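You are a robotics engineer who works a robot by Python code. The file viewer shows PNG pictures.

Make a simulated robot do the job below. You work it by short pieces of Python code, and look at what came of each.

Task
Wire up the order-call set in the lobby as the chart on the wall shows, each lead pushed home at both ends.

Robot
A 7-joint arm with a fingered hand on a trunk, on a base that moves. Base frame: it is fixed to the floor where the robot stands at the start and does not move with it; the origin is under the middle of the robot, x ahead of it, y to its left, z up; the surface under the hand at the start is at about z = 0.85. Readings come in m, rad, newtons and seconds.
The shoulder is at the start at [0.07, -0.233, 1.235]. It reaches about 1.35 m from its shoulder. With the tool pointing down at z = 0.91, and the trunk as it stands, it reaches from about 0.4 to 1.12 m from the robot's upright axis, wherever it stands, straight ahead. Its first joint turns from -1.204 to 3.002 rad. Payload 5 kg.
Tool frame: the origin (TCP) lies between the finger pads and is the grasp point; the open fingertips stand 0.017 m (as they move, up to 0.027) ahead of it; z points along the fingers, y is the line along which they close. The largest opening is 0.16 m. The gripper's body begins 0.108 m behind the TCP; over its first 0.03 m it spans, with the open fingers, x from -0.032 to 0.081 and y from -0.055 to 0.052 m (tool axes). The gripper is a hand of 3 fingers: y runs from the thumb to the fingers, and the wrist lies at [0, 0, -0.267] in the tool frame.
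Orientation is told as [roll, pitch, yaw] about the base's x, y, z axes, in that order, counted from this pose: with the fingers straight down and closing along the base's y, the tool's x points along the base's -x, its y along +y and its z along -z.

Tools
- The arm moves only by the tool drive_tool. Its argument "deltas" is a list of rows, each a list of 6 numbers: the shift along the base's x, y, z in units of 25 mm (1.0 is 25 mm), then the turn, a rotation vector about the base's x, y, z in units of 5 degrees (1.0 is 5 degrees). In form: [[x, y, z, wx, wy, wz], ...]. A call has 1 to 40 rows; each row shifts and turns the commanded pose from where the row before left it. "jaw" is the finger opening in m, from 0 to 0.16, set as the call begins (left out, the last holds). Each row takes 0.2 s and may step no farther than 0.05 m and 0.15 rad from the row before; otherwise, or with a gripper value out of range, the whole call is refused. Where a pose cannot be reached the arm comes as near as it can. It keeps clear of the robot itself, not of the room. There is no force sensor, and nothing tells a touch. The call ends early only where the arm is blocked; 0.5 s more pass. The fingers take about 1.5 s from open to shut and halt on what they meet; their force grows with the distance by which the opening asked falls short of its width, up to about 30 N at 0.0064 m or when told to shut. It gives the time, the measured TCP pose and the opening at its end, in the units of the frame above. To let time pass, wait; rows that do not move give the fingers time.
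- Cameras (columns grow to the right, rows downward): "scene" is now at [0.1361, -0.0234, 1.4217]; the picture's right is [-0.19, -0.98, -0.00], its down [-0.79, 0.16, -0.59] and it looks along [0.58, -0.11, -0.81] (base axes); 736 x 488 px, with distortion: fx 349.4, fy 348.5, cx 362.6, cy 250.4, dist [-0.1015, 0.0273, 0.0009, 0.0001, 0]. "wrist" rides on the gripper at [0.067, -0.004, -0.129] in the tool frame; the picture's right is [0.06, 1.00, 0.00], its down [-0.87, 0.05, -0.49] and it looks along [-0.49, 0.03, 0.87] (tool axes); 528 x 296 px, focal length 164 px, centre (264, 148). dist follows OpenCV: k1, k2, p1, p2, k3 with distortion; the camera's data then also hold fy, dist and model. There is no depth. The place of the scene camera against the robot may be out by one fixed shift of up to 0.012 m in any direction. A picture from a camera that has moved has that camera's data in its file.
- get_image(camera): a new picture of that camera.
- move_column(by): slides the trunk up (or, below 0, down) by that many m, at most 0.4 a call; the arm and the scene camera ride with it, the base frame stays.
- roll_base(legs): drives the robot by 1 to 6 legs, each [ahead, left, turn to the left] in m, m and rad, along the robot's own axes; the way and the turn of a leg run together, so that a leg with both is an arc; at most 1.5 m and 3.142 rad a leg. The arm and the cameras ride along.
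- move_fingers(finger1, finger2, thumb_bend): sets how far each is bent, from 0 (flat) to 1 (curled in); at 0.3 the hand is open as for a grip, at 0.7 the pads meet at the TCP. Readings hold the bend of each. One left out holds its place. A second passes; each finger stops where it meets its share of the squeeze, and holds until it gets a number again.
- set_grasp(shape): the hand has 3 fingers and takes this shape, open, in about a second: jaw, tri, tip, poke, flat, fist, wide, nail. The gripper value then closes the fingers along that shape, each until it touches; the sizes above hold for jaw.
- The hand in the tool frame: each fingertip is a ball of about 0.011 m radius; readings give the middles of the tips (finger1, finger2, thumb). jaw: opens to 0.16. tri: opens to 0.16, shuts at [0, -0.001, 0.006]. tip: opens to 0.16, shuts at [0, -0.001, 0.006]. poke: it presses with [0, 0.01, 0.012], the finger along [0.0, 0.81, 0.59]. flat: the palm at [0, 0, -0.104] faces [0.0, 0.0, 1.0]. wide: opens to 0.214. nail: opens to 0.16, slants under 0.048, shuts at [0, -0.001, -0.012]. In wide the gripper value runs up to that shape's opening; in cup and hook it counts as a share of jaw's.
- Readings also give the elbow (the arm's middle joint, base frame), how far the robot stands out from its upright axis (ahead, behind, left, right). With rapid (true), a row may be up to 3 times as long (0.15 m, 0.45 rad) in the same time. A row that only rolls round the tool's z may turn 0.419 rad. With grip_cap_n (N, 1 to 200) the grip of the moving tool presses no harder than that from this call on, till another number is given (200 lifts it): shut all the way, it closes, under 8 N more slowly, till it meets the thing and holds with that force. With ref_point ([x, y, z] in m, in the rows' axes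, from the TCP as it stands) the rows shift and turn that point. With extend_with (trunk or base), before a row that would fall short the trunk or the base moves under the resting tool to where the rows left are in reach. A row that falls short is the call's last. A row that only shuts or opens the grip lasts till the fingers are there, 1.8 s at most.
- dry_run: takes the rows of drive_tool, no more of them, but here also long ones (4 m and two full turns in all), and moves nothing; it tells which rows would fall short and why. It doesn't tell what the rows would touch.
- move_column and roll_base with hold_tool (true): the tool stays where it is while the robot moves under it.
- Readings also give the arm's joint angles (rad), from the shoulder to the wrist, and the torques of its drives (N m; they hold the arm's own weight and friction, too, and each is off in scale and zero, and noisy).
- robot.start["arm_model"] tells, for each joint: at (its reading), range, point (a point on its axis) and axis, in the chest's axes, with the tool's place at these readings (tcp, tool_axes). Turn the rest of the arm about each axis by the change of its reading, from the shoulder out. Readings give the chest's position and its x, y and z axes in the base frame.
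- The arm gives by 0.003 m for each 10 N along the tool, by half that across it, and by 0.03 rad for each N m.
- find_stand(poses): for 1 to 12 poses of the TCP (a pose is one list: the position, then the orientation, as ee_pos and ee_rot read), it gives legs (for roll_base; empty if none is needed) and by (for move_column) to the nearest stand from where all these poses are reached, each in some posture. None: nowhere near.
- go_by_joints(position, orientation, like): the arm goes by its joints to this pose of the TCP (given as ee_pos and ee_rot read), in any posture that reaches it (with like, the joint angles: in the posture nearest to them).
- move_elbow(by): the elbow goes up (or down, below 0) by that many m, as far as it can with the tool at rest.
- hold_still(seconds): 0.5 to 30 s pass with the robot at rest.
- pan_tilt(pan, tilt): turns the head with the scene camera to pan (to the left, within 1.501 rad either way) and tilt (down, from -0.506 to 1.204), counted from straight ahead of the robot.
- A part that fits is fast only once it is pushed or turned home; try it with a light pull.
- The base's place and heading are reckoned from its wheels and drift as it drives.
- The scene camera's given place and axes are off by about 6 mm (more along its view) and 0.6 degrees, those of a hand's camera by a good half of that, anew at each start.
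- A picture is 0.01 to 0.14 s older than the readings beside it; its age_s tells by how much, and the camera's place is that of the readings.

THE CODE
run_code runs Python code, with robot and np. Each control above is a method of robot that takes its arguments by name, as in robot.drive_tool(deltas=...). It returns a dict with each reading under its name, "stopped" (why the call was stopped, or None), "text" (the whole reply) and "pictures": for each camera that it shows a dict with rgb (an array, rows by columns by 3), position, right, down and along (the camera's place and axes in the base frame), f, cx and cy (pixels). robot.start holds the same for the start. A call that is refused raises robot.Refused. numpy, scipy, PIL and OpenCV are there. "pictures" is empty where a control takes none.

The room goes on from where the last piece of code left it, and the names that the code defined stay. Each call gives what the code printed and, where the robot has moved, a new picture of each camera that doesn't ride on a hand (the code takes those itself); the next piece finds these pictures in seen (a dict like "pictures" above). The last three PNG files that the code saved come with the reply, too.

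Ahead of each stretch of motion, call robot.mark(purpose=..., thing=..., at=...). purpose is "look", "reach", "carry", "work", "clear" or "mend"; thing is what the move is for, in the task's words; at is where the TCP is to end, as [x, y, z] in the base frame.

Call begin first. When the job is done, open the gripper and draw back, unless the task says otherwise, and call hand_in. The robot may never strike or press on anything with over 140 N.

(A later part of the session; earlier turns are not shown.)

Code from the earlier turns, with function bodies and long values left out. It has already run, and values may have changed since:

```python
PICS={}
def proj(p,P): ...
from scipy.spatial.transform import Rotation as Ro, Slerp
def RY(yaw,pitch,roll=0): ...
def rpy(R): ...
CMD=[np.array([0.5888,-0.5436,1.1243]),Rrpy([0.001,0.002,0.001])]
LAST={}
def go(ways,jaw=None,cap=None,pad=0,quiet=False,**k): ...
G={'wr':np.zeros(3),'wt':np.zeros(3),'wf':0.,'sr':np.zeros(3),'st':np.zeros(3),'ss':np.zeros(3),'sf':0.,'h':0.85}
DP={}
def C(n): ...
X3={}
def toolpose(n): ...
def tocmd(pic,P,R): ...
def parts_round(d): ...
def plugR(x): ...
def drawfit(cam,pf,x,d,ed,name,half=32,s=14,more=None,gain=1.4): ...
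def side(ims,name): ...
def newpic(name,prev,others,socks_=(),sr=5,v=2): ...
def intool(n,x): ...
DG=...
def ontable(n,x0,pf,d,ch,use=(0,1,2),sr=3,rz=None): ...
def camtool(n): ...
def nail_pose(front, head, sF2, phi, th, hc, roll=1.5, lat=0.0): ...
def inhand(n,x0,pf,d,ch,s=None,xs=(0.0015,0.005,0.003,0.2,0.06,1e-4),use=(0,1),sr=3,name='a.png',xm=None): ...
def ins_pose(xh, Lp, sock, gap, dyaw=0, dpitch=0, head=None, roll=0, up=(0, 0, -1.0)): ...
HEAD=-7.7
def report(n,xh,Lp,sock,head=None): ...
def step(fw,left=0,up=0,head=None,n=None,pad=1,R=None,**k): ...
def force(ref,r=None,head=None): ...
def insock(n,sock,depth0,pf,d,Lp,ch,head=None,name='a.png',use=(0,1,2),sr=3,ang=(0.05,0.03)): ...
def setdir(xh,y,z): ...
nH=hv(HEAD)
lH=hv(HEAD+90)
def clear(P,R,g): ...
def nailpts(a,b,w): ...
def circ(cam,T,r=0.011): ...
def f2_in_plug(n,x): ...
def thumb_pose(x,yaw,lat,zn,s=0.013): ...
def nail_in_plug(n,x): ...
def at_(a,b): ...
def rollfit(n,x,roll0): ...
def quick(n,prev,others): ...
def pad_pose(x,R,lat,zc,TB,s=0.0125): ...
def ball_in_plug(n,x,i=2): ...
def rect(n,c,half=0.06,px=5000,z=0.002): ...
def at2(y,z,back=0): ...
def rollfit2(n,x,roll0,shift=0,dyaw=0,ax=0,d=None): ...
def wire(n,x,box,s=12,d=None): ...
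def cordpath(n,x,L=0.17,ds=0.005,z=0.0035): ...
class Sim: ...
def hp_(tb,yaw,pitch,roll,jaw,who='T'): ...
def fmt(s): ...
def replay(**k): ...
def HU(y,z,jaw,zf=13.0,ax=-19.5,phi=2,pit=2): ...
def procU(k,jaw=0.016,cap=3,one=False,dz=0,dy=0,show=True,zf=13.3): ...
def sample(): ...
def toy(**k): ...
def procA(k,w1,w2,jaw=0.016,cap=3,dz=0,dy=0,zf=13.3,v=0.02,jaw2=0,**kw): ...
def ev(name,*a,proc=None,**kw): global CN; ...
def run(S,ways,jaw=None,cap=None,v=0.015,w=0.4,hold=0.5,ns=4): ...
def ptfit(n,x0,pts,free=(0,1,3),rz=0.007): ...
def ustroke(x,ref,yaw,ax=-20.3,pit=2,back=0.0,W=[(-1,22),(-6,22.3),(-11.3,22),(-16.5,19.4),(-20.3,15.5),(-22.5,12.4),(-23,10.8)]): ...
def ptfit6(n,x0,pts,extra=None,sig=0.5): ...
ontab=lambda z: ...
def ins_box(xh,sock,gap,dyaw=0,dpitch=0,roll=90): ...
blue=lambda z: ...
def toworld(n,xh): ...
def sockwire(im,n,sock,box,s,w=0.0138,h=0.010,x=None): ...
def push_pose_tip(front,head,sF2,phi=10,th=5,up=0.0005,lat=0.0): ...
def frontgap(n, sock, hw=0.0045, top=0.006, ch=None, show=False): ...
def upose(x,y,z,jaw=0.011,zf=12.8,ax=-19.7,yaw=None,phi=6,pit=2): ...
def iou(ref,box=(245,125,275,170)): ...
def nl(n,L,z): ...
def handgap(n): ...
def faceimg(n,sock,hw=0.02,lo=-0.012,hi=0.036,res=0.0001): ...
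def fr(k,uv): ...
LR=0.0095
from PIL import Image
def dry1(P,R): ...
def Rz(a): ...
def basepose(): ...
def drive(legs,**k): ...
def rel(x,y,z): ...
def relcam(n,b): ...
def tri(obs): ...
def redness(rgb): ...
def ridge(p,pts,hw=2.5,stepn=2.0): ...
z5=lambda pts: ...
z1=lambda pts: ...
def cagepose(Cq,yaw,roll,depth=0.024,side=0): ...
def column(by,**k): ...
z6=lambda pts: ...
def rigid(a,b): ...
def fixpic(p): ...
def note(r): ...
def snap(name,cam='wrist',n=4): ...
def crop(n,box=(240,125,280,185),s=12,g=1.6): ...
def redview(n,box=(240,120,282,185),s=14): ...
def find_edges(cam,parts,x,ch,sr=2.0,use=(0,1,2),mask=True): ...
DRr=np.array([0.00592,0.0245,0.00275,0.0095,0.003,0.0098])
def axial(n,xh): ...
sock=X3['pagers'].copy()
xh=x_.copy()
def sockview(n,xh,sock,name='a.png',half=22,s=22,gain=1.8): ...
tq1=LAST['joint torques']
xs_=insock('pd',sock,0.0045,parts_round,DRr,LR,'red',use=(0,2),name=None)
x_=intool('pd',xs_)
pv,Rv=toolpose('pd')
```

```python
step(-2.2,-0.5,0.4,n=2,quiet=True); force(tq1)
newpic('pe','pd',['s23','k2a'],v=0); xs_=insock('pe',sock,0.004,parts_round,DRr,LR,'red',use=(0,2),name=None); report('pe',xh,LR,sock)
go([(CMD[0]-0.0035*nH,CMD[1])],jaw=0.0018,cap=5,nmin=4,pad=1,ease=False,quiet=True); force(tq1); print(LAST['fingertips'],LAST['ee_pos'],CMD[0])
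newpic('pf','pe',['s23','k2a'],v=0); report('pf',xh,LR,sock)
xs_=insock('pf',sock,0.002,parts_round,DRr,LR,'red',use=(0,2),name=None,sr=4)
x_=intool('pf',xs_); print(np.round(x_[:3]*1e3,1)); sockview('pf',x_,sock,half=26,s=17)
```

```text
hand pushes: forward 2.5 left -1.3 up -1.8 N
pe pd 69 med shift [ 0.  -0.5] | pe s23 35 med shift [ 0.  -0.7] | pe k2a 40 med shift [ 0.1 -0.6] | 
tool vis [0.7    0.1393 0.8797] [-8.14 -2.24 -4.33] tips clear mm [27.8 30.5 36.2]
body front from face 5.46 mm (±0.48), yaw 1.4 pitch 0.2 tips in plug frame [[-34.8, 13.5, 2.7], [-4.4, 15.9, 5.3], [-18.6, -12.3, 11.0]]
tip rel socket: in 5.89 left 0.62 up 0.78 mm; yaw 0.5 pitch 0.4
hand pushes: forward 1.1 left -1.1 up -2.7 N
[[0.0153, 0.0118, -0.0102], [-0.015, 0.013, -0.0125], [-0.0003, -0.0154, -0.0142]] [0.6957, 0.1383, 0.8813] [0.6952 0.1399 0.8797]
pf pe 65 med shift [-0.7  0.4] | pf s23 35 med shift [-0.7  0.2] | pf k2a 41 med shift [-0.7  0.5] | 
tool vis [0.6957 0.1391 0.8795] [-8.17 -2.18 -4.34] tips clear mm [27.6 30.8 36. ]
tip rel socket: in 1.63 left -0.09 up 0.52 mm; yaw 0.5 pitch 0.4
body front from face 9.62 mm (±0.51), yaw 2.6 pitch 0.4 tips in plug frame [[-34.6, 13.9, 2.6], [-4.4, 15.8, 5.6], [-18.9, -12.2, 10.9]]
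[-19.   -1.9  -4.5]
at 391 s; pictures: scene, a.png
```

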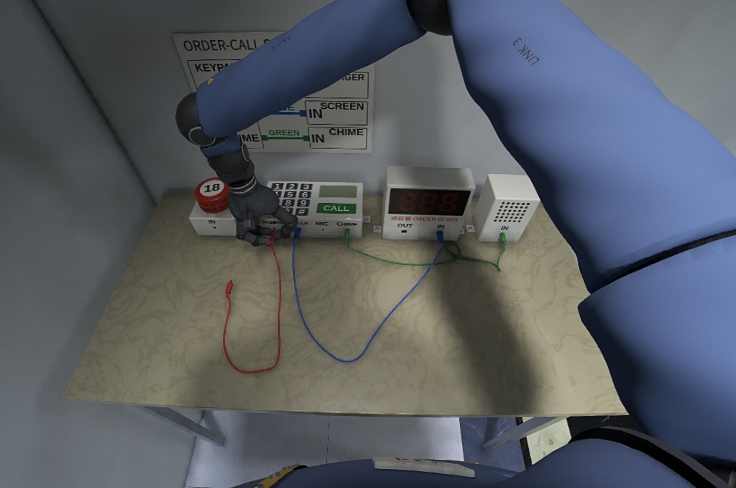

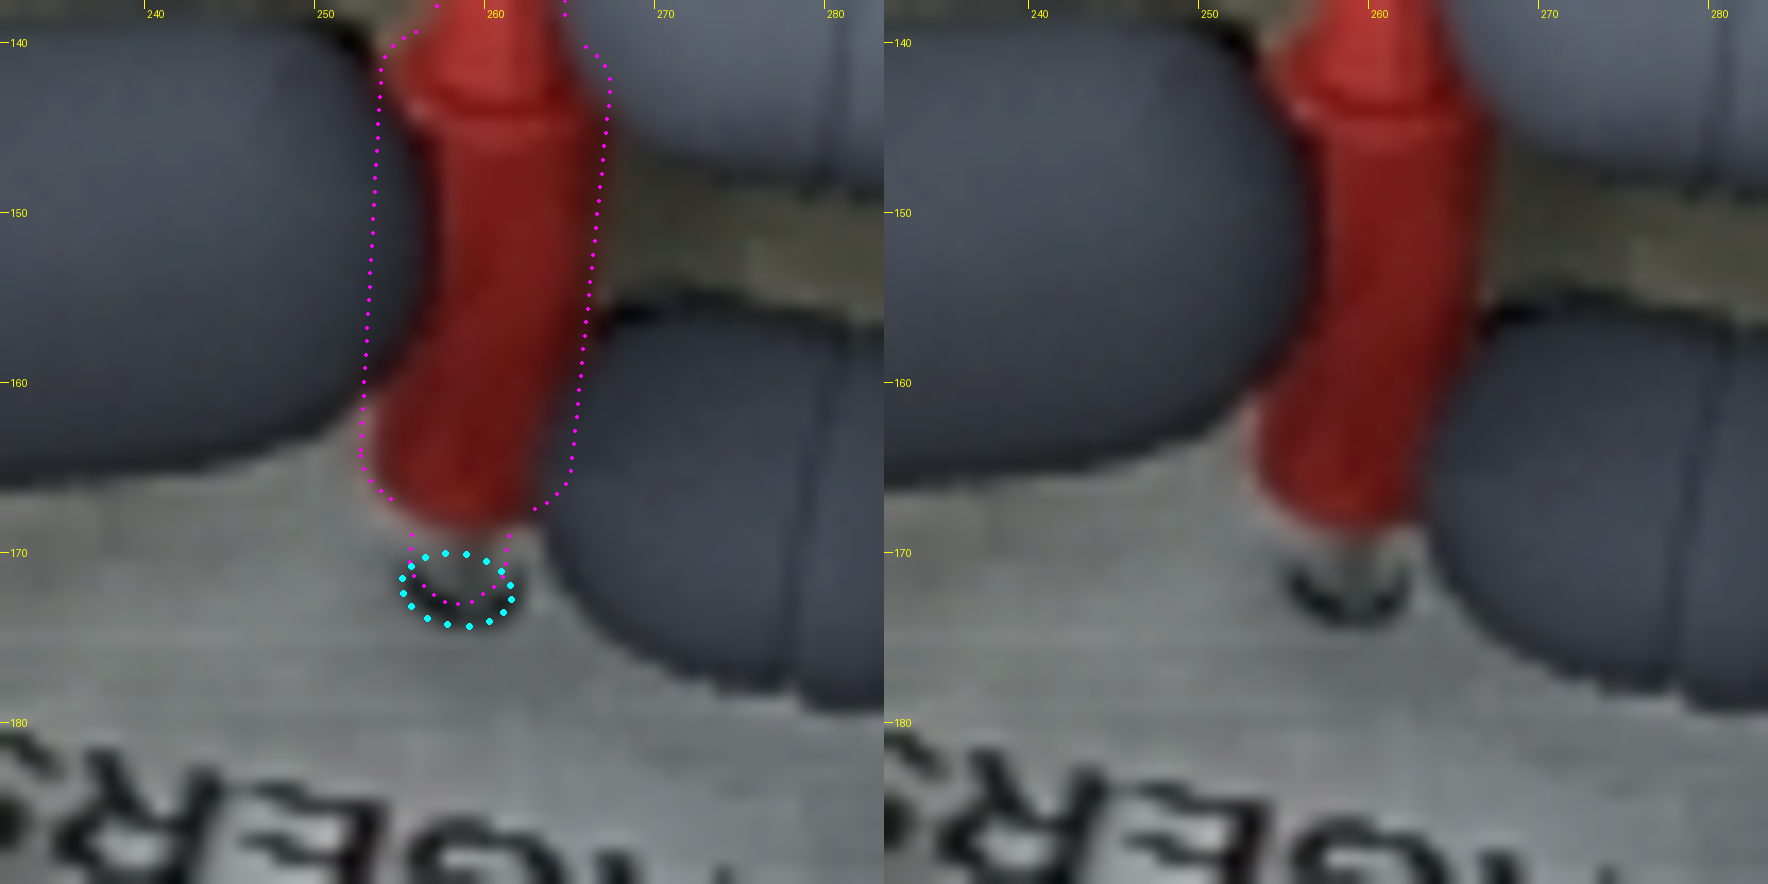

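```python
import io,contextlib
for names,sk in (([n for n in PICS if n.startswith('c1')],'chime'),([n for n in PICS if n.startswith('k1')],'kchime')):
    for n in names:
        if n not in DP: continue
        p=PICS[n]; pv,Rv=toolpose(n); so=X3[sk]
        with contextlib.redirect_stdout(io.StringIO()):
            try:
                d0=np.clip(((pv+Rv@np.array([-0.022,0,-0.004]))-so)@nH+DG[3],-0.02,DG[3])
                x=insock(n,so,d0,parts_round,DG,DG[3],0,name=None,use=(0,2),sr=4)
            except Exception as e: x=None
        T=p['tips']@Rv.T+pv
        print(n,'gap %.1f'%((so-x[:3])@nH*1e3) if x is not None else '-','defl fw %.1f'%((p['cmd'][0]-p['ee_pos'])@nH*1e3),'F2 front to face %.1f'%((so-T[1])@nH*1e3-11),'tips y',(p['tips'][:,1]*1e3).round(1),'rpy',np.degrees(rpy(Rv)).round(1))
for n in ['pa','pb','pc','pd','pe','pf']:
    p=PICS[n]; pv,Rv=toolpose(n); T=p['tips']@Rv.T+pv
    print(n,'defl fw %.1f up %.1f'%((p['cmd'][0]-p['ee_pos'])@nH*1e3,(p['cmd'][0]-p['ee_pos'])[2]*1e3),'F2 front to face %.1f'%((sock-T[1])@nH*1e3-11),p['ee_pos'],pv.round(4))
```

```text
c1a gap 33.6 defl fw 0.2 F2 front to face 96.7 tips y [  8.3  13.1 -13.9] rpy [ -0.1   0.1 -11. ]
c1b gap 31.8 defl fw -0.7 F2 front to face 41.1 tips y [  8.3  13.1 -13.9] rpy [ -0.1   0.2 -11.3]
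c1c gap 18.8 defl fw 0.5 F2 front to face 14.2 tips y [  8.3  13.1 -13.9] rpy [ -0.1  -0.5 -10.5]
c1d gap 12.1 defl fw 0.8 F2 front to face 7.5 tips y [  8.3  13.1 -13.9] rpy [ -0.1  -0.5 -10.5]
c1e gap 7.3 defl fw 3.7 F2 front to face 3.1 tips y [  8.3  13.1 -13.9] rpy [ -0.2  -0.6 -10.4]
c1f gap 5.6 defl fw 6.2 F2 front to face 2.9 tips y [  8.3  13.1 -13.9] rpy [ 0.1 -1.5 -9.8]
c1g gap 7.0 defl fw 0.5 F2 front to face 2.0 tips y [ 21.3  21.7 -23.9] rpy [ 0.2 -1.6 -9.8]
c1h gap 7.4 defl fw -1.1 F2 front to face 8.4 tips y [ 21.3  21.7 -23.9] rpy [ 0.2 -9.9 -0. ]
c1i gap 6.6 defl fw 0.6 F2 front to face 9.0 tips y [ 10.5  11.8 -15.1] rpy [ 0.2 -9.9 -0.1]
c1j gap 3.1 defl fw 2.5 F2 front to face 6.3 tips y [ 10.5  11.1 -15.1] rpy [  0.2 -10.   -0.1]
c1k gap -0.9 defl fw 6.1 F2 front to face 1.6 tips y [ 10.5  11.1 -15.7] rpy [  0.3 -10.   -0.1]
c1l gap -0.6 defl fw 6.7 F2 front to face 1.0 tips y [ 10.5  11.1 -15.2] rpy [  0.2 -10.1  -0.1]
c1m gap -0.7 defl fw 0.4 F2 front to face 1.9 tips y [ 10.5  11.1 -16.4] rpy [  0.3 -10.1  -0.1]
c1n gap -0.4 defl fw -0.7 F2 front to face 2.2 tips y [ 10.5  11.1 -16.4] rpy [  0.3 -10.   -0.2]
c1o gap 0.3 defl fw 0.8 F2 front to face 5.6 tips y [ 23.4  22.5 -24.5] rpy [ 0.2 -9.9 -0. ]
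k1a gap 31.2 defl fw 1.3 F2 front to face 50.1 tips y [  6.2  11.3 -15. ] rpy [-0.   0.4 -9.2]
k1b gap 21.8 defl fw 1.9 F2 front to face 17.6 tips y [  6.2  11.3 -15. ] rpy [-0.   0.4 -9. ]
k1c gap 13.1 defl fw 1.8 F2 front to face 8.9 tips y [  6.2  11.3 -15. ] rpy [ 0.2  1.4 -9. ]
k1d gap 6.2 defl fw 3.9 F2 front to face 2.0 tips y [  6.2  11.3 -15. ] rpy [ 0.2  1.4 -8.9]
k1e gap 5.5 defl fw 0.3 F2 front to face 8.4 tips y [ 21.2  21.2 -24.1] rpy [-0.  -7.6 -0.1]
k1f gap 5.0 defl fw 1.5 F2 front to face 7.1 tips y [  8.2  10.5 -19.3] rpy [ 0.  -7.6 -0. ]
k1g gap -0.4 defl fw 5.4 F2 front to face 1.3 tips y [  8.2  10.5 -17. ] rpy [ 0.  -7.7  0. ]
k1p gap -0.1 defl fw 7.5 F2 front to face 1.4 tips y [  8.2   9.6 -17. ] rpy [-0.  -7.8 -0. ]
k1q gap -0.2 defl fw 1.2 F2 front to face 1.3 tips y [  7.    9.5 -17. ] rpy [ 0.  -7.8  0. ]
k1r gap 0.2 defl fw -0.0 F2 front to face 3.0 tips y [ 23.3  23.7 -25.9] rpy [ 0.  -7.6 -0. ]
pa defl fw -1.2 up -0.7 F2 front to face 21.2 [0.6787 0.1407 0.8803] [0.6787 0.1412 0.8789]
pb defl fw -0.0 up 0.3 F2 front to face 7.7 [0.6909 0.1403 0.8794] [0.6913 0.1406 0.8784]
pc defl fw 1.0 up -0.9 F2 front to face 1.4 [0.6973 0.1389 0.8812] [0.6975 0.1395 0.8803]
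pd defl fw 1.6 up -0.4 F2 front to face -0.3 [0.6992 0.1391 0.8797] [0.6996 0.1394 0.8792]
pe defl fw -0.5 up -0.4 F2 front to face -0.7 [0.6991 0.139  0.8801] [0.7    0.1393 0.8797]
pf defl fw -0.7 up -1.6 F2 front to face 3.8 [0.6957 0.1383 0.8813] [0.6957 0.1391 0.8795]
at 391 s; pictures: none, as the robot has not moved
```

```python
xh=inhand('pf',x_,parts_round,DRr,'red',xs=(0.001,0.005,0.0005,0.2,0.03,1e-4),use=(0,2),name=None)
front=nl(0.637,0.268,G['h']+0.006)
R=RY(HEAD+6,1.5,1.0); P=front-R@xh[:3]; P[2]=0.8492
Pc,Rc=tocmd('pf',P,R); Pc[2]=0.8500; print(Pc)
robot.mark(purpose='mend',thing='red lead, first plug: lay it down to grip it farther back',at=Pc.round(3).tolist())
Rm=Slerp([0,1],Ro.from_matrix([CMD[1],Rc]))(0.6).as_matrix()
go([(CMD[0]-0.02*nH+0.003*lH,CMD[1]),(Pc+[0.006,-0.008,0.02],Rm),(Pc+[0,0,0.008],Rc),(Pc,Rc)],jaw=0.0018,cap=10,v=0.009,smooth=1,quiet=True)
tq0=LAST['joint torques']
go([(CMD[0],CMD[1])],jaw=0.019,nmin=2)
newpic('rk','rg',['s23','s2','ra','pa'],v=0)
x0=np.r_[toworld('rk',xh)[:3],np.radians(HEAD+3),0,0]
xa,ed=ontable('rk',x0,parts_round,DRr,'red',use=(0,2),rz=0.006,sr=4); drawfit(C('rk'),parts_round,xa,DRr,ed,'a.png',half=50,s=10,gain=2)
```

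```text
in hand mm [-19.1  -2.1  -4.6] dir [-1.    -0.014  0.028] sd [0.41 0.32 0.49] [0.7 1.5] edges [25]
[0.648  0.1829 0.85  ]
t 394.7 stop None pos [0.6485, 0.1814, 0.8494] rot° [ 0.86 -1.49 -1.66] gap 0.0192 
 q [1.709, -0.026, -2.065, 1.662, -1.054, 0.061, 1.695] tq [49.07, 2.94, 16.24, -5.21, 0.15, 0.67, 0.29] 
 tips [[0.0153, 0.0196, -0.0116], [-0.0148, 0.021, -0.0115], [-0.0004, -0.0219, -0.0123]] err mm [ 0.5 -1.5 -0.6] chest [-0.0127, -0.0056, 1.3552]
rk rg 37 med shift [-1.7  0.3] | rk s23 56 med shift [-1.6  0.3] | rk s2 62 med shift [-1.5  0.3] | rk ra 40 med shift [-1.7  0.2] | rk pa 20 med shift [-1.4  0.5] | 
tool vis [0.6491 0.1818 0.849 ] [ 0.92 -1.39 -1.79] tips clear mm [0.9 1.6 1.3]
plug [0.6682 0.1796 0.8547] -2.5 tips in plug frame mm [[-35.0, 20.6, 5.9], [-4.9, 22.3, 6.6], [-18.8, -20.7, 6.3]]
at 395 s; pictures: scene, a.png
```

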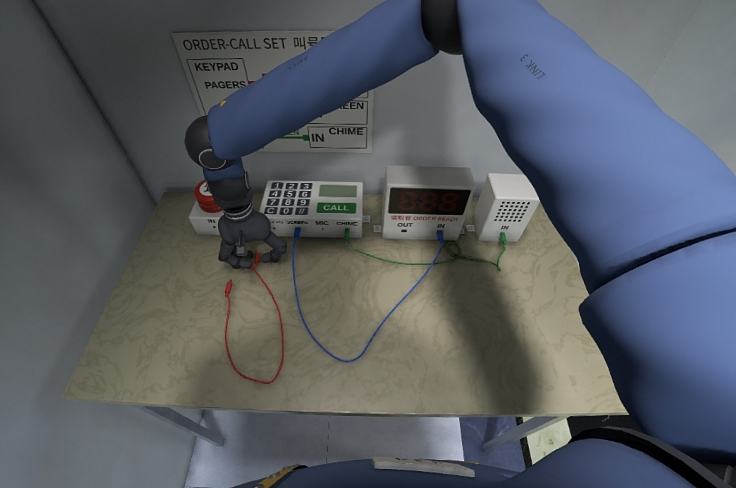

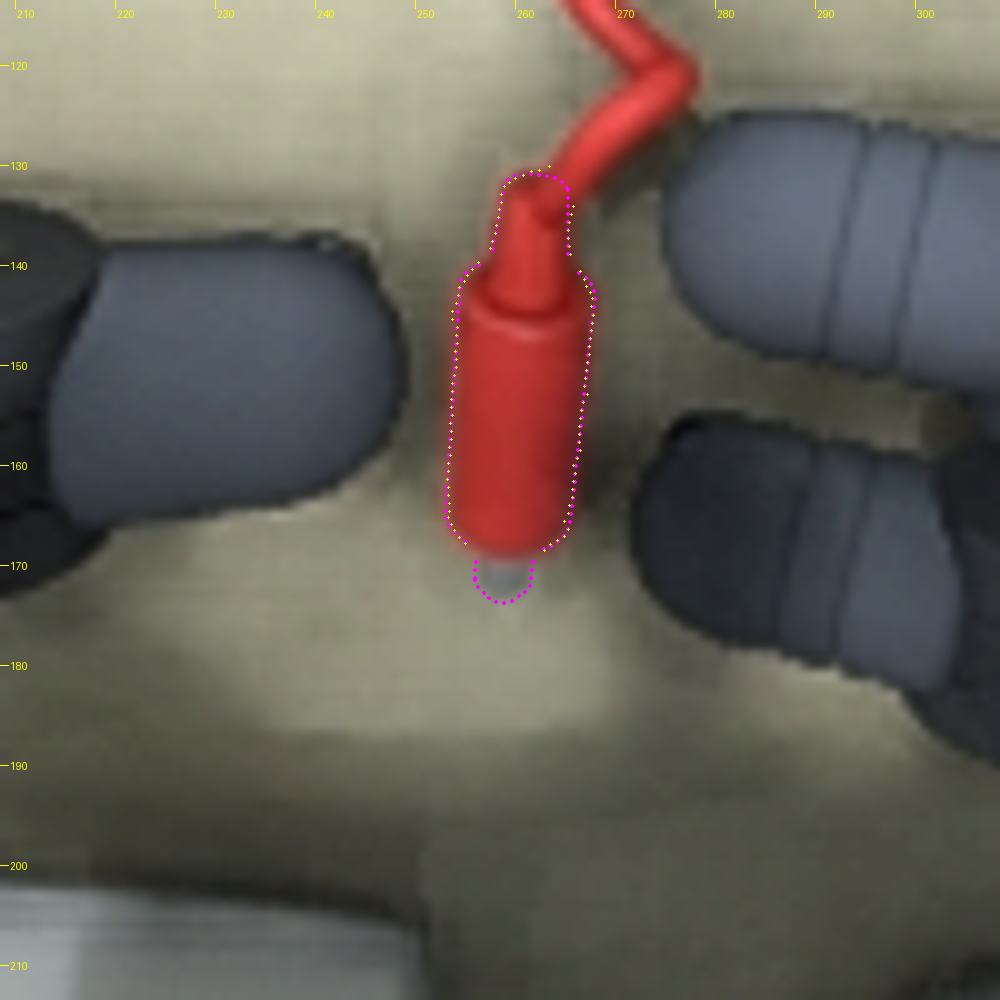

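```python
P,R=nail_pose(xa[:3],np.degrees(xa[3]),0.0087,6,1.5,0.0112,roll=1.0,lat=0.0015); Pc,Rc=tocmd('rk',P,R); print(Pc-CMD[0]); Pc[2]=CMD[0][2]-0.001
robot.mark(purpose='reach',thing='red lead, first plug',at=Pc.round(3).tolist())
tq0=LAST['joint torques']
go([(Pc+[0,0,0.001],Rc),(Pc,Rc)],jaw=0.024,v=0.003,w=0.05,pad=1); force(tq0)
newpic('rl','rk',['s23','s2','ra'],v=0)
xa,ed=ontable('rl',xa,parts_round,DRr,'red',use=(0,2),rz=0.006,sr=3); drawfit(C('rl'),parts_round,xa,DRr,ed,'a.png',half=50,s=10,gain=2)
```

```text
[-0.0041 -0.0006 -0.0014]
t 396.0 stop None pos [0.6441, 0.1816, 0.8488] rot° [ 0.97 -1.38  3.61] gap 0.0223 
 q [1.714, -0.024, -2.073, 1.672, -1.04, 0.065, 1.611] tq [48.27, 1.75, 15.56, -4.48, 0.15, 0.71, 0.21] 
 tips [[0.0157, 0.0222, -0.012], [-0.0149, 0.0224, -0.0112], [0.0001, -0.0242, -0.0131]] err mm [ 0.2 -0.7 -0.2] chest [-0.0127, -0.0056, 1.3552]
hand pushes: forward -0.4 left 0.1 up -1.6 N
rl rk 57 med shift [-1.1 -1.6] | rl s23 55 med shift [-1.3 -1.5] | rl s2 62 med shift [-1.3 -1.5] | rl ra 50 med shift [-1.4 -1.4] | 
tool vis [0.6448 0.1813 0.8484] [ 1.07 -1.28  3.5 ] tips clear mm [0.9 0.8 1.5]
plug [0.6673 0.1805 0.8546] -1.2 tips in plug frame mm [[-40.2, 20.9, 5.9], [-9.7, 23.6, 5.8], [-20.9, -24.1, 6.5]]
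at 396 s; pictures: scene, a.png
```

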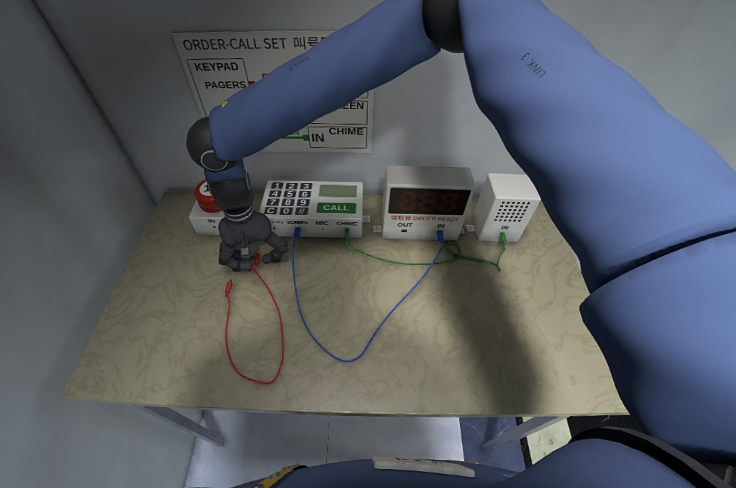

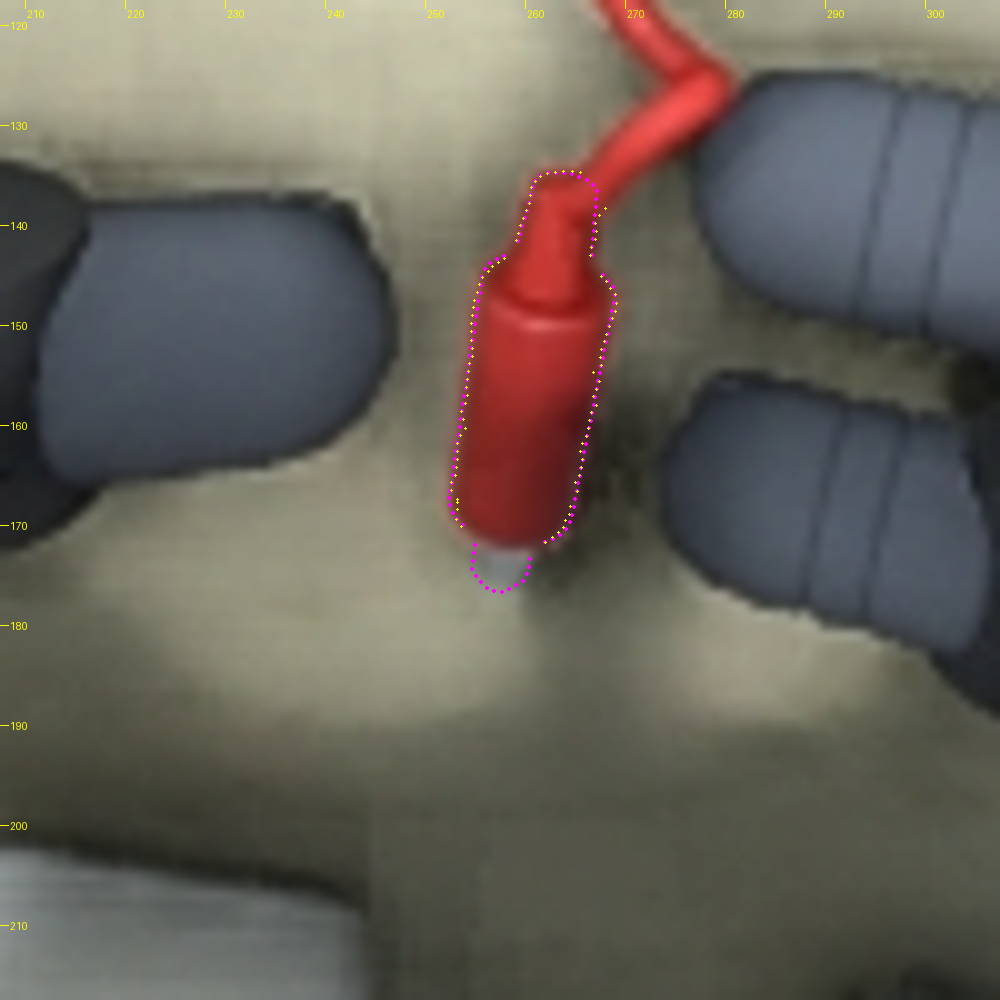

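```python
tq0=LAST['joint torques']
go([(CMD[0]+[-0.0005,0,-0.0015],CMD[1])],jaw=0.0018,cap=12,nmin=3,pad=1); force(tq0)
newpic('rm','rl',['s23','ra'],v=0)
xpre=intool('rm',xa); print('pre',np.round(xpre[:3]*1e3,1),plugR(xpre)[:,0])
xd=inhand('rm',xpre,parts_round,DRr,'red',xs=(0.003,0.005,0.0005,0.2,0.03,1e-4),use=(0,2),name=None,sr=4); axial('rm',xd)
drawfit(camtool('rm'),parts_round,xd,DRr,None,'a.png',half=50,s=10,gain=2)
```

```text
t 397.7 stop None pos [0.6429, 0.1825, 0.8493] rot° [ 0.92 -1.32  3.61] gap 0.0057 
 q [1.712, -0.024, -2.072, 1.672, -1.04, 0.065, 1.611] tq [45.46, 2.61, 13.62, -4.25, 0.15, 0.59, 0.1] 
 tips [[0.0147, 0.0066, -0.0121], [-0.0154, 0.0156, -0.0118], [-0.0009, -0.0189, -0.0131]] err mm [-0.5  0.2  1.8] chest [-0.0132, -0.0056, 1.3552]
hand pushes: forward 0.5 left 0.1 up -4.9 N
rm rl 78 med shift [1.9 1.1] | rm s23 61 med shift [2.4 1.1] | rm ra 47 med shift [2.4 1. ] | 
tool vis [0.644  0.1817 0.8475] [ 1.09 -1.23  3.47] tips clear mm [-0.2  0.3  0.6]
pre [-23.3  -2.5  -6.7] [-0.9964 -0.0818  0.02  ]
in hand mm [-21.9   0.5  -6.6] dir [-0.984  0.176  0.019] sd [0.46 0.15 0.46] [0.4 1.5] edges [40]
tips in plug frame [[-35.0, 12.5, 4.8], [-3.8, 16.0, 5.1], [-24.2, -15.4, 6.0]]
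at 398 s; pictures: scene, a.png
```

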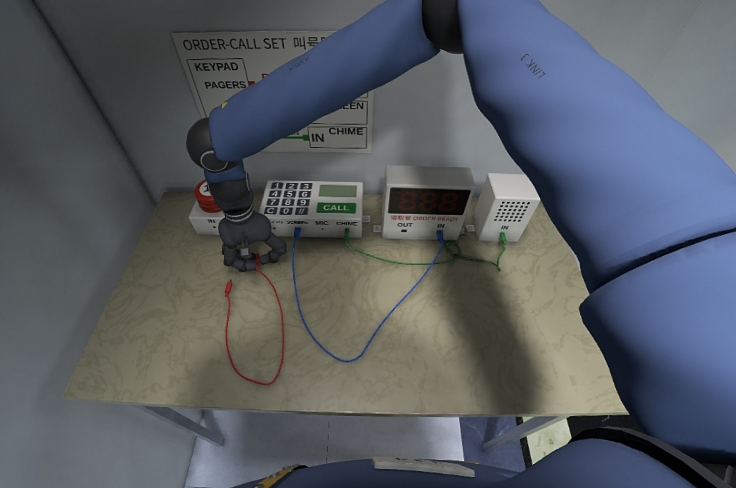

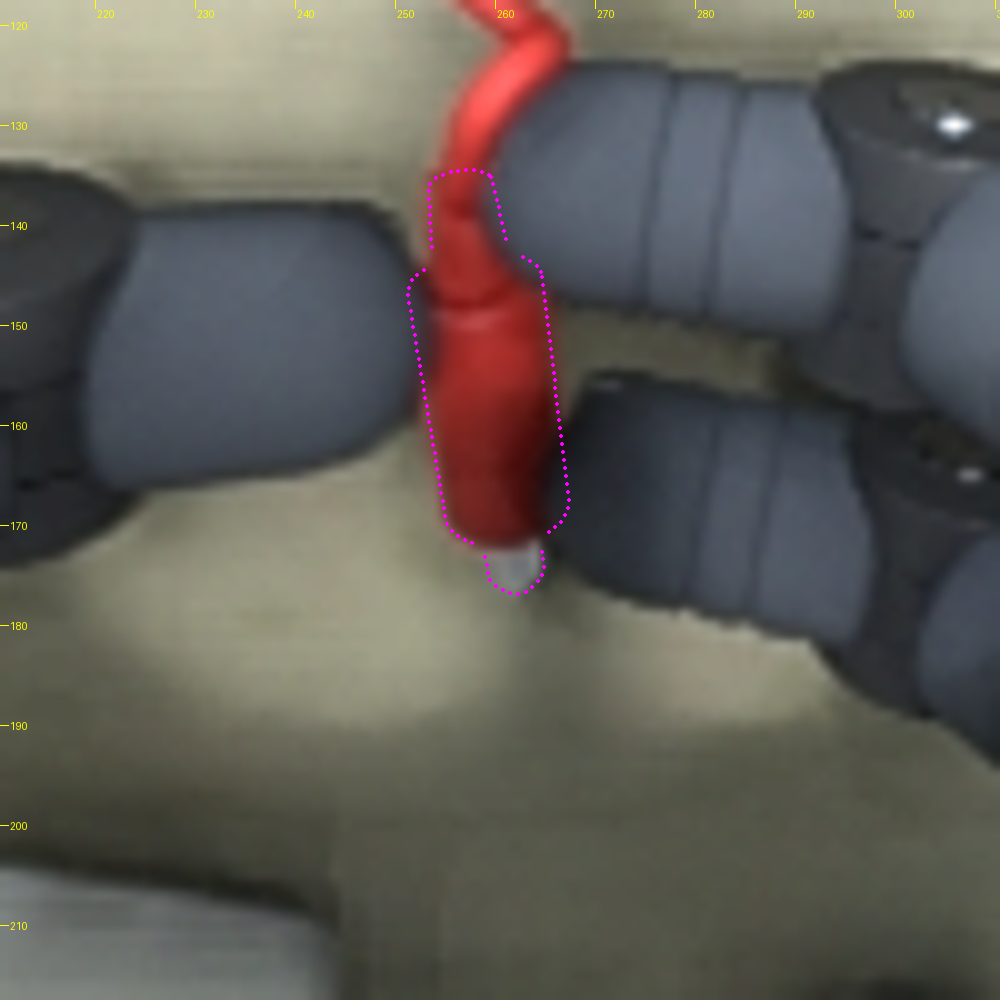

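```python
go([(CMD[0]+[0,0,0.0008],CMD[1])],jaw=0.005,cap=12,nmin=3,pad=1)
newpic('rn','rm',['s23','ra'],v=0)
xd=inhand('rn',np.r_[xd[:3],xd[3]+0.15,xd[4:]],parts_round,DRr,'red',xs=(0.003,0.005,0.0005,0.2,0.03,1e-4),use=(0,2),name=None,sr=4); axial('rn',xd)
drawfit(camtool('rn'),parts_round,xd,DRr,None,'a.png',half=50,s=10,gain=2)
```

```text
t 399.2 stop None pos [0.6428, 0.1812, 0.8467] rot° [ 0.97 -1.43  3.55] gap 0.0061 
 q [1.712, -0.024, -2.072, 1.676, -1.04, 0.061, 1.613] tq [47.27, 1.67, 15.43, -5.18, 0.47, 0.68, 0.16] 
 tips [[0.0153, 0.0153, -0.0123], [-0.0145, 0.0133, -0.0118], [0.0006, -0.0141, -0.0126]] err mm [-0.6 -1.1 -1.6] chest [-0.0129, -0.0058, 1.3552]
rn rm 78 med shift [ 0.9 -0.3] | rn s23 60 med shift [ 1.2 -0.1] | rn ra 48 med shift [ 1.3 -0. ] | 
tool vis [0.6432 0.1811 0.8474] [ 1.07 -1.27  3.53] tips clear mm [0.1 0.2 0.2]
in hand mm [-21.1  -2.4  -6.5] dir [-0.998 -0.057  0.002] sd [0.43 0.18 0.46] [0.4 1.5] edges [42]
tips in plug frame [[-37.3, 15.7, 5.7], [-7.5, 15.3, 5.3], [-21.0, -12.9, 6.1]]
at 400 s; pictures: scene, a.png
```

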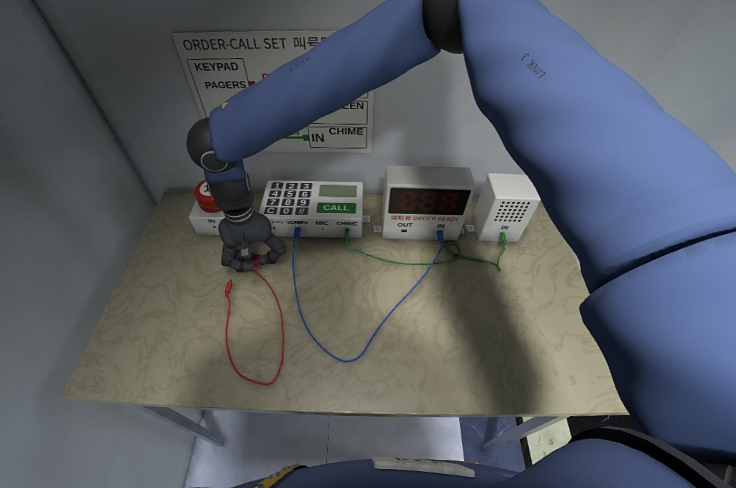

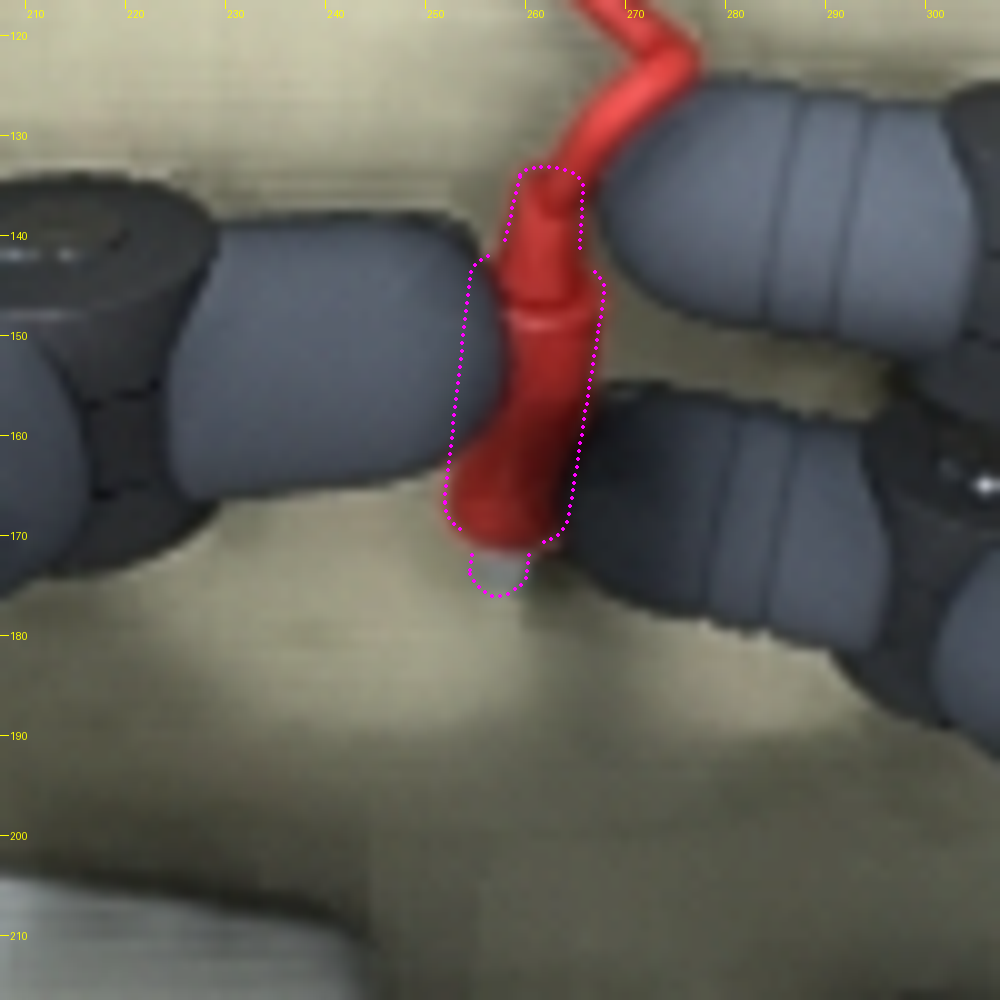

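```python
go([(CMD[0],CMD[1])],jaw=0.0018,cap=14,nmin=2,quiet=True); print(LAST['fingertips'],LAST['finger_gap'])
snap('ro',n=2); DP['ro']=DP['rn'].copy()
xd=inhand('ro',xd,parts_round,DRr,'red',xs=(0.001,0.005,0.0005,0.2,0.03,1e-4),use=(0,2),name=None); axial('ro',xd)
u=plugR(xd)[:,0]
if u[1]<0.0:
    xh=setdir(np.r_[xd[0],xd[1],-0.0052,xd[3:]],u[1],0.03)
    P,R=ins_pose(xh,LR,sock,0.014,roll=-7); Pc,Rc=tocmd('pa',P,R); print(Pc,np.degrees(rpy(Rc)))
    robot.mark(purpose='carry',thing='red lead, first plug to keypad PAGERS',at=Pc.round(3).tolist())
    Rm=Slerp([0,1],Ro.from_matrix([CMD[1],Rc]))(0.6).as_matrix()
    go([(CMD[0]+[0,0,0.012],CMD[1]),(Pc-0.02*nH+0.012*lH+[0,0,0.0],Rm),(Pc-0.008*nH,Rc),(Pc,Rc)],v=0.009,smooth=1,pad=1)
    newpic('pg','pa',['s23','s2','k2a'],['pagers'],v=0); sock=X3['pagers'].copy()
    x_=inhand('pg',xh,parts_round,DRr,'red',xs=(0.0005,0.005,0.002,0.2,0.03,1e-4),use=(0,2),name=None); axial('pg',x_)
    report('pg',xh,LR,sock); report('pg',x_,LR,sock)
    drawfit(camtool('pg'),parts_round,x_,DRr,None,'a.png',half=42,s=12,gain=1.6,more=proj(C('pg'),[sock]))
```

```text
[[0.016, 0.0095, -0.0116], [-0.0153, 0.0128, -0.0118], [0.0006, -0.0141, -0.0126]] 0.0024
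in hand mm [-20.7  -1.7  -6.4] dir [-0.998  0.057 -0.004] sd [0.41 0.17 0.44] [0.4 1.4] edges [32]
tips in plug frame [[-36.0, 13.2, 5.3], [-4.5, 14.7, 5.4], [-21.9, -11.2, 6.3]]
at 402 s; pictures: scene
```

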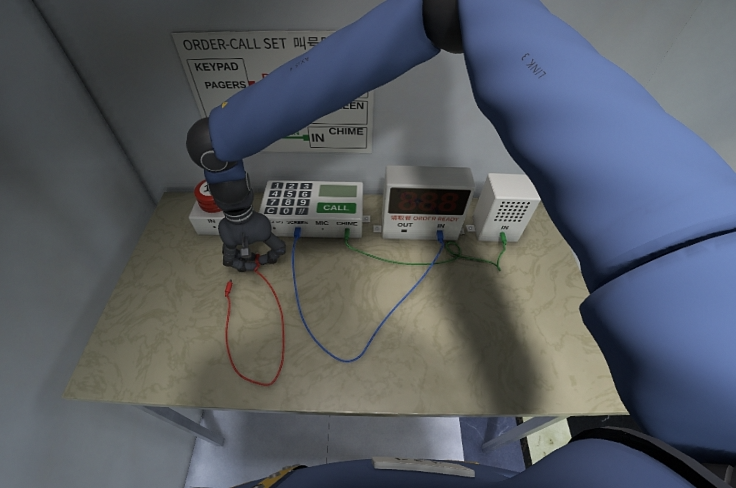

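```python
go([(CMD[0]+[0,0,0.001],CMD[1])],jaw=0.026,nmin=2,quiet=True)
newpic('rp','rn',['s23','ra'],v=0)
xa,ed=ontable('rp',np.r_[toworld('rp',xd)[:3],np.radians(3),0,0],parts_round,DRr,'red',use=(0,2),rz=0.006,sr=4)
P,R=nail_pose(xa[:3],np.degrees(xa[3]),0.0098,5,1.5,0.0120,roll=1.0,lat=0.002); Pc,Rc=tocmd('rp',P,R); print(Pc-CMD[0],np.degrees(rpy(Rc)))
drawfit(C('rp'),parts_round,xa,DRr,ed,'a.png',half=50,s=10,gain=2)
```

```text
rp rn 71 med shift [ 0.9 -0.4] | rp s23 53 med shift [ 0.8 -0.6] | rp ra 49 med shift [ 0.8 -0.7] | 
tool vis [0.6433 0.1814 0.8481] [ 1.05 -1.25  3.51] tips clear mm [0.6 1.4 1.1]
plug [0.6634 0.1806 0.8546] 5.0 tips in plug frame mm [[-35.0, 25.3, 5.6], [-4.7, 25.8, 6.4], [-21.4, -22.7, 6.1]]
[-0.005  -0.0019  0.0002] [ 0.9433 -1.8049 10.1834]
at 404 s; pictures: scene, a.png
```

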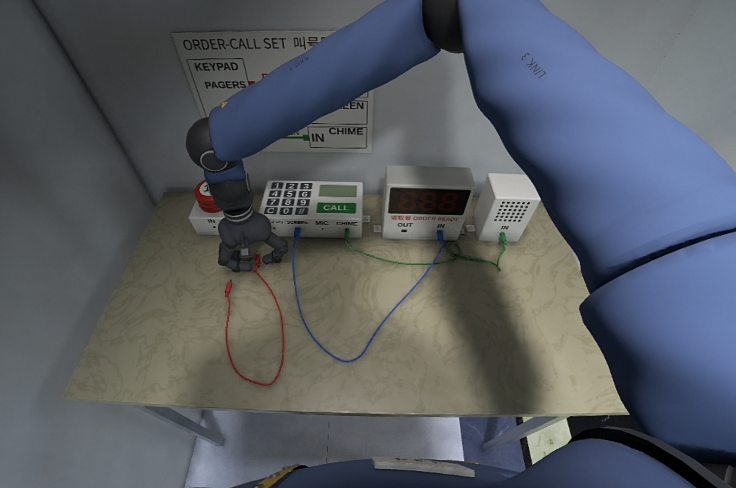

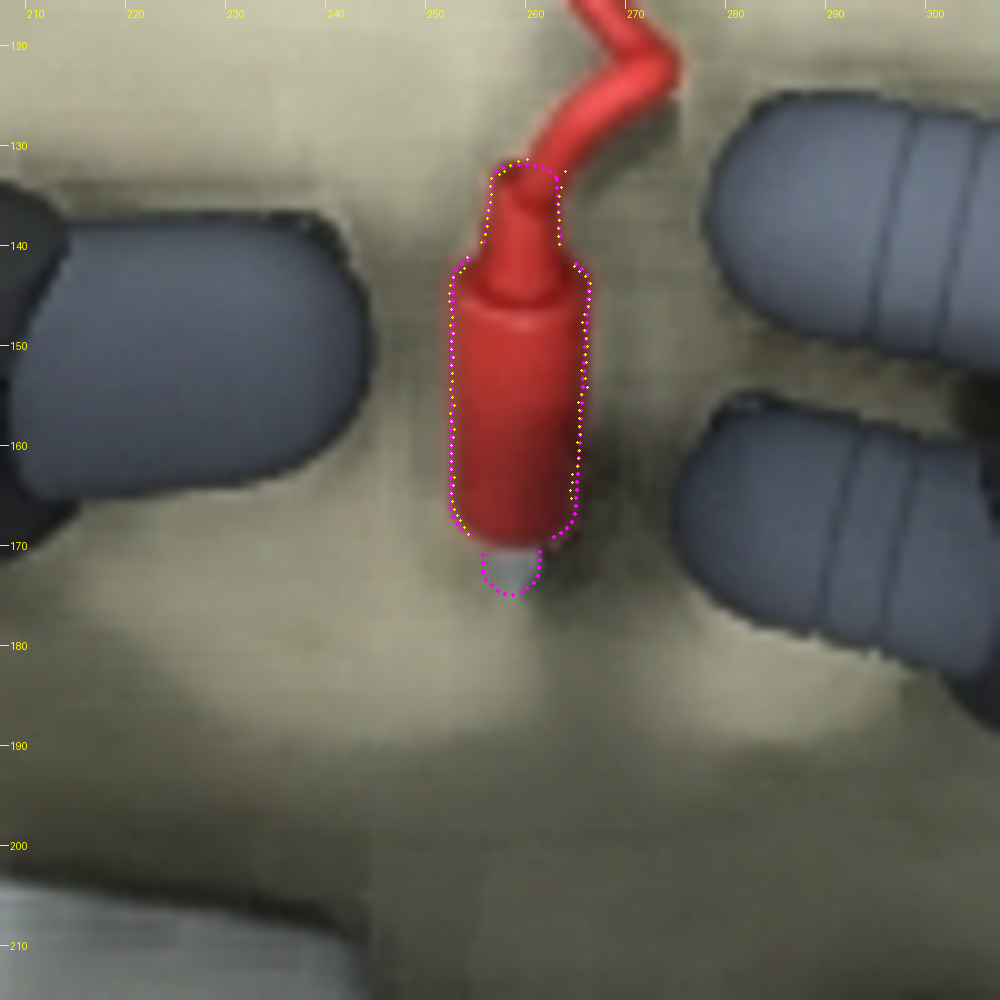

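```python
Pc[2]=CMD[0][2]-0.0003
go([(Pc,Rc)],v=0.003,w=0.05,pad=0,quiet=True)
newpic('rq','rp',['s23','ra'],v=0)
xa,ed=ontable('rq',xa,parts_round,DRr,'red',use=(0,2),rz=0.006,sr=3); im1=drawfit(C('rq'),parts_round,xa,DRr,ed,None,half=44,s=10,gain=2)
go([(CMD[0],CMD[1])],jaw=0.004,cap=14,nmin=3,pad=1)
newpic('rr','rq',['s23','ra'],v=0)
xpre=intool('rr',xa); print('pre',np.round(xpre[:3]*1e3,1),plugR(xpre)[:,0])
xd=inhand('rr',xpre,parts_round,DRr,'red',xs=(0.003,0.005,0.0005,0.2,0.03,1e-4),use=(0,2),name=None,sr=4); axial('rr',xd)
side([im1,drawfit(camtool('rr'),parts_round,xd,DRr,None,None,half=44,s=10,gain=2)],'a.png')
```

```text
rq rp 56 med shift [-1.3  1.3] | rq s23 56 med shift [-1.7  1.3] | rq ra 50 med shift [-1.7  1.3] | 
tool vis [0.6385 0.1792 0.8484] [ 0.91 -1.69 10.1 ] tips clear mm [0.7 1.7 1.4]
plug [0.6631 0.1801 0.8546] 4.7 tips in plug frame mm [[-42.4, 21.9, 5.7], [-12.5, 26.0, 6.7], [-23.2, -24.2, 6.4]]
t 407.7 stop None pos [0.6382, 0.18, 0.8487] rot° [ 0.8  -1.78 10.25] gap 0.0037 
 q [1.724, -0.026, -2.084, 1.695, -1.026, 0.056, 1.515] tq [49.19, 2.45, 15.39, -5.09, 0.08, 0.43, 0.28] 
 tips [[0.0148, 0.0108, -0.0126], [-0.0155, 0.0129, -0.0123], [0.0001, -0.0142, -0.0141]] err mm [-0.1 -0.4 -0.3] chest [-0.0128, -0.0056, 1.3552]
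rr rq 72 med shift [0.3 0.1] | rr s23 58 med shift [0.3 0.1] | rr ra 55 med shift [0.4 0.2] | 
tool vis [0.6384 0.1791 0.8485] [ 0.88 -1.68 10.14] tips clear mm [1.2 1.8 2.8]
pre [-24.7  -3.3  -5.4] [-0.995  -0.0957  0.0278]
in hand mm [-26.5  -1.9  -5.8] dir [-0.999 -0.05   0.018] sd [0.45 0.16 0.47] [0.4 1.6] edges [32]
tips in plug frame [[-42.0, 10.6, 6.1], [-11.8, 14.2, 6.3], [-26.1, -13.6, 7.9]]
at 408 s; pictures: scene, a.png
```

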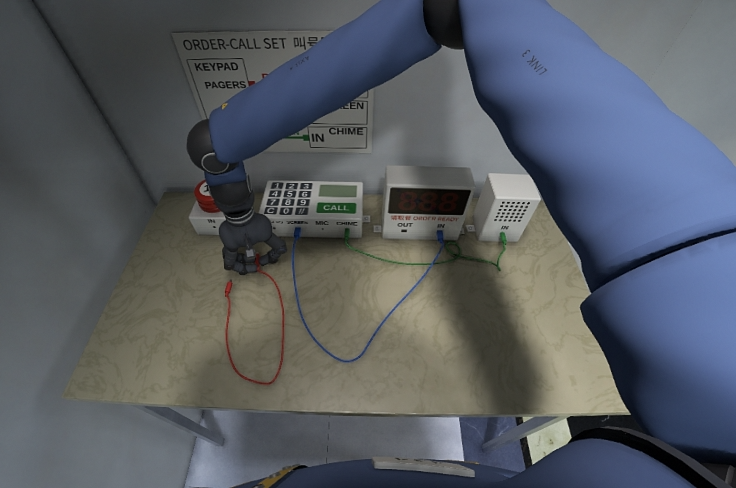

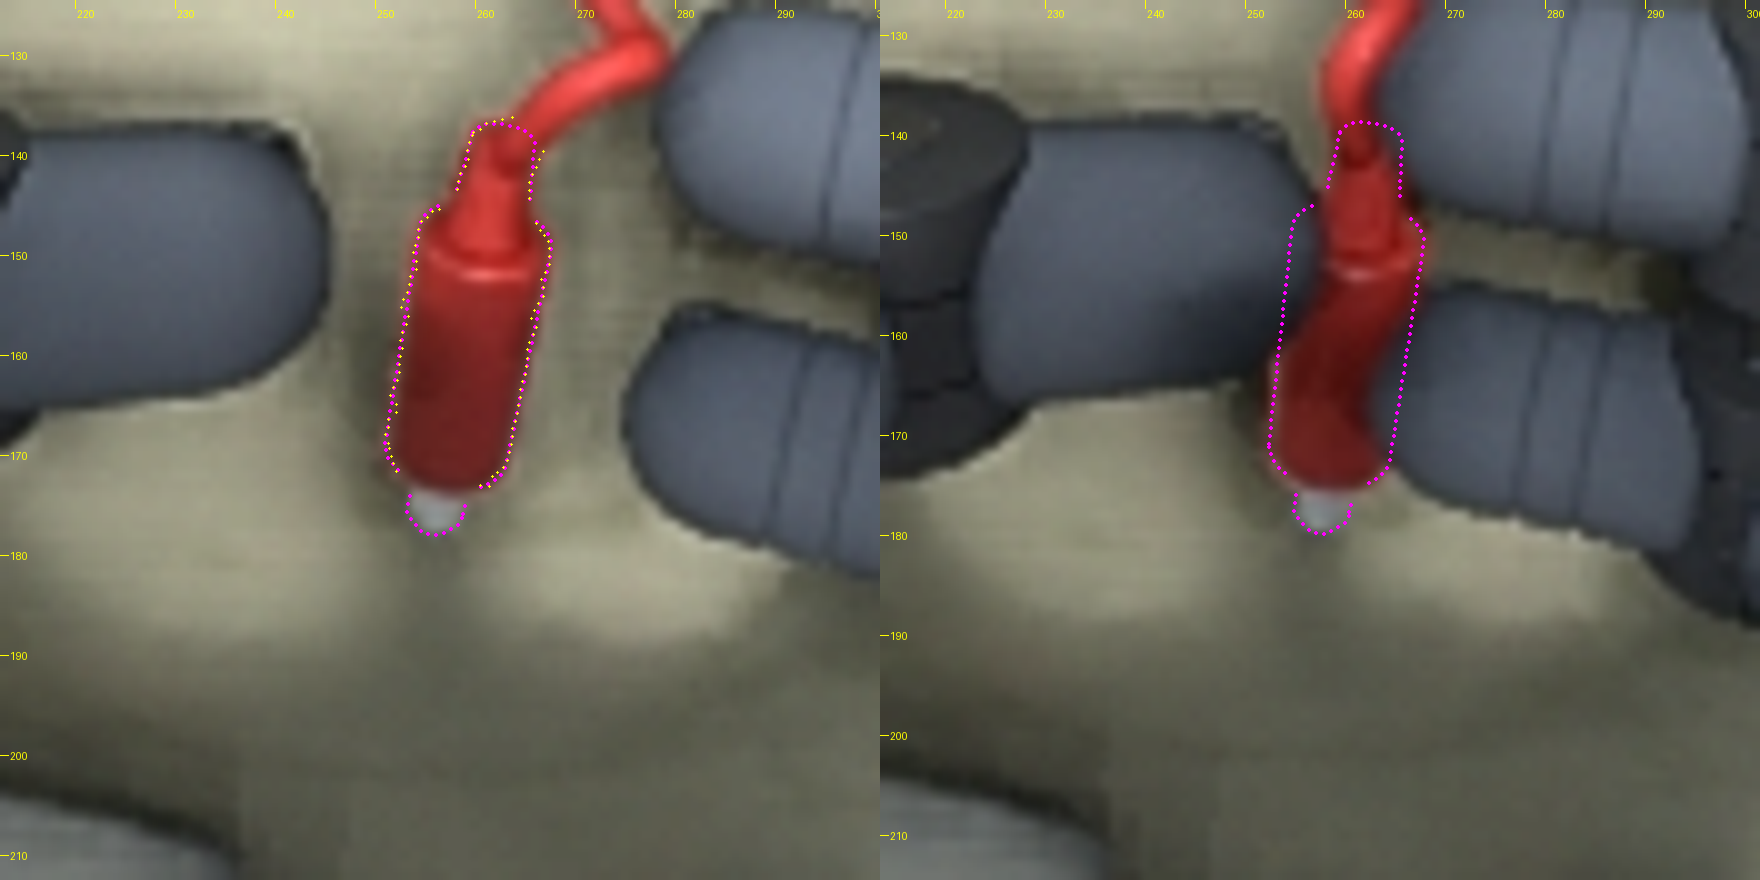

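```python
robot.mark(purpose='carry',thing='red lead, first plug to keypad PAGERS',at=[0.675,0.143,0.88])
go([(CMD[0]+[0,0,0.016],CMD[1])],v=0.006,nmin=3,pad=1)
snap('rs',n=3); DP['rs']=DP['rr'].copy(); snap('s26','scene',2); DP['s26']=DP['s24'].copy()
x_=inhand('rs',xd,parts_round,DRr,'red',xs=(0.001,0.005,0.003,0.2,0.1,1e-4),use=(0,2),s='s26',sr=4); axial('rs',x_)
Image.fromarray(np.hstack([crop('rr',(235,115,290,190),14,2),crop('rs',(235,115,290,190),14,2)])).save('/tmp/b.png')
```

```text
t 409.2 stop None pos [0.6384, 0.1781, 0.8667] rot° [ 0.8  -1.78 10.25] gap 0.0028 
 q [1.749, -0.023, -2.075, 1.705, -1.031, 0.077, 1.522] tq [48.54, 3.15, 16.12, -5.39, 0.18, 0.42, 0.19] 
 tips [[0.0142, 0.0106, -0.0108], [-0.0151, 0.0123, -0.0109], [-0.0001, -0.0159, -0.0136]] err mm [ 0.1 -2.3  1.7] chest [-0.0127, -0.0057, 1.3549]
in hand mm [-26.2  -1.6  -4.3] dir [-1.    -0.016 -0.003] sd [0.79 0.15 1.13] [0.5 5.3] edges [33, 6]
tips in plug frame [[-40.6, 11.6, 6.7], [-11.3, 13.7, 6.7], [-25.9, -14.7, 9.4]]
at 409 s; pictures: scene, a.png, b.png
```

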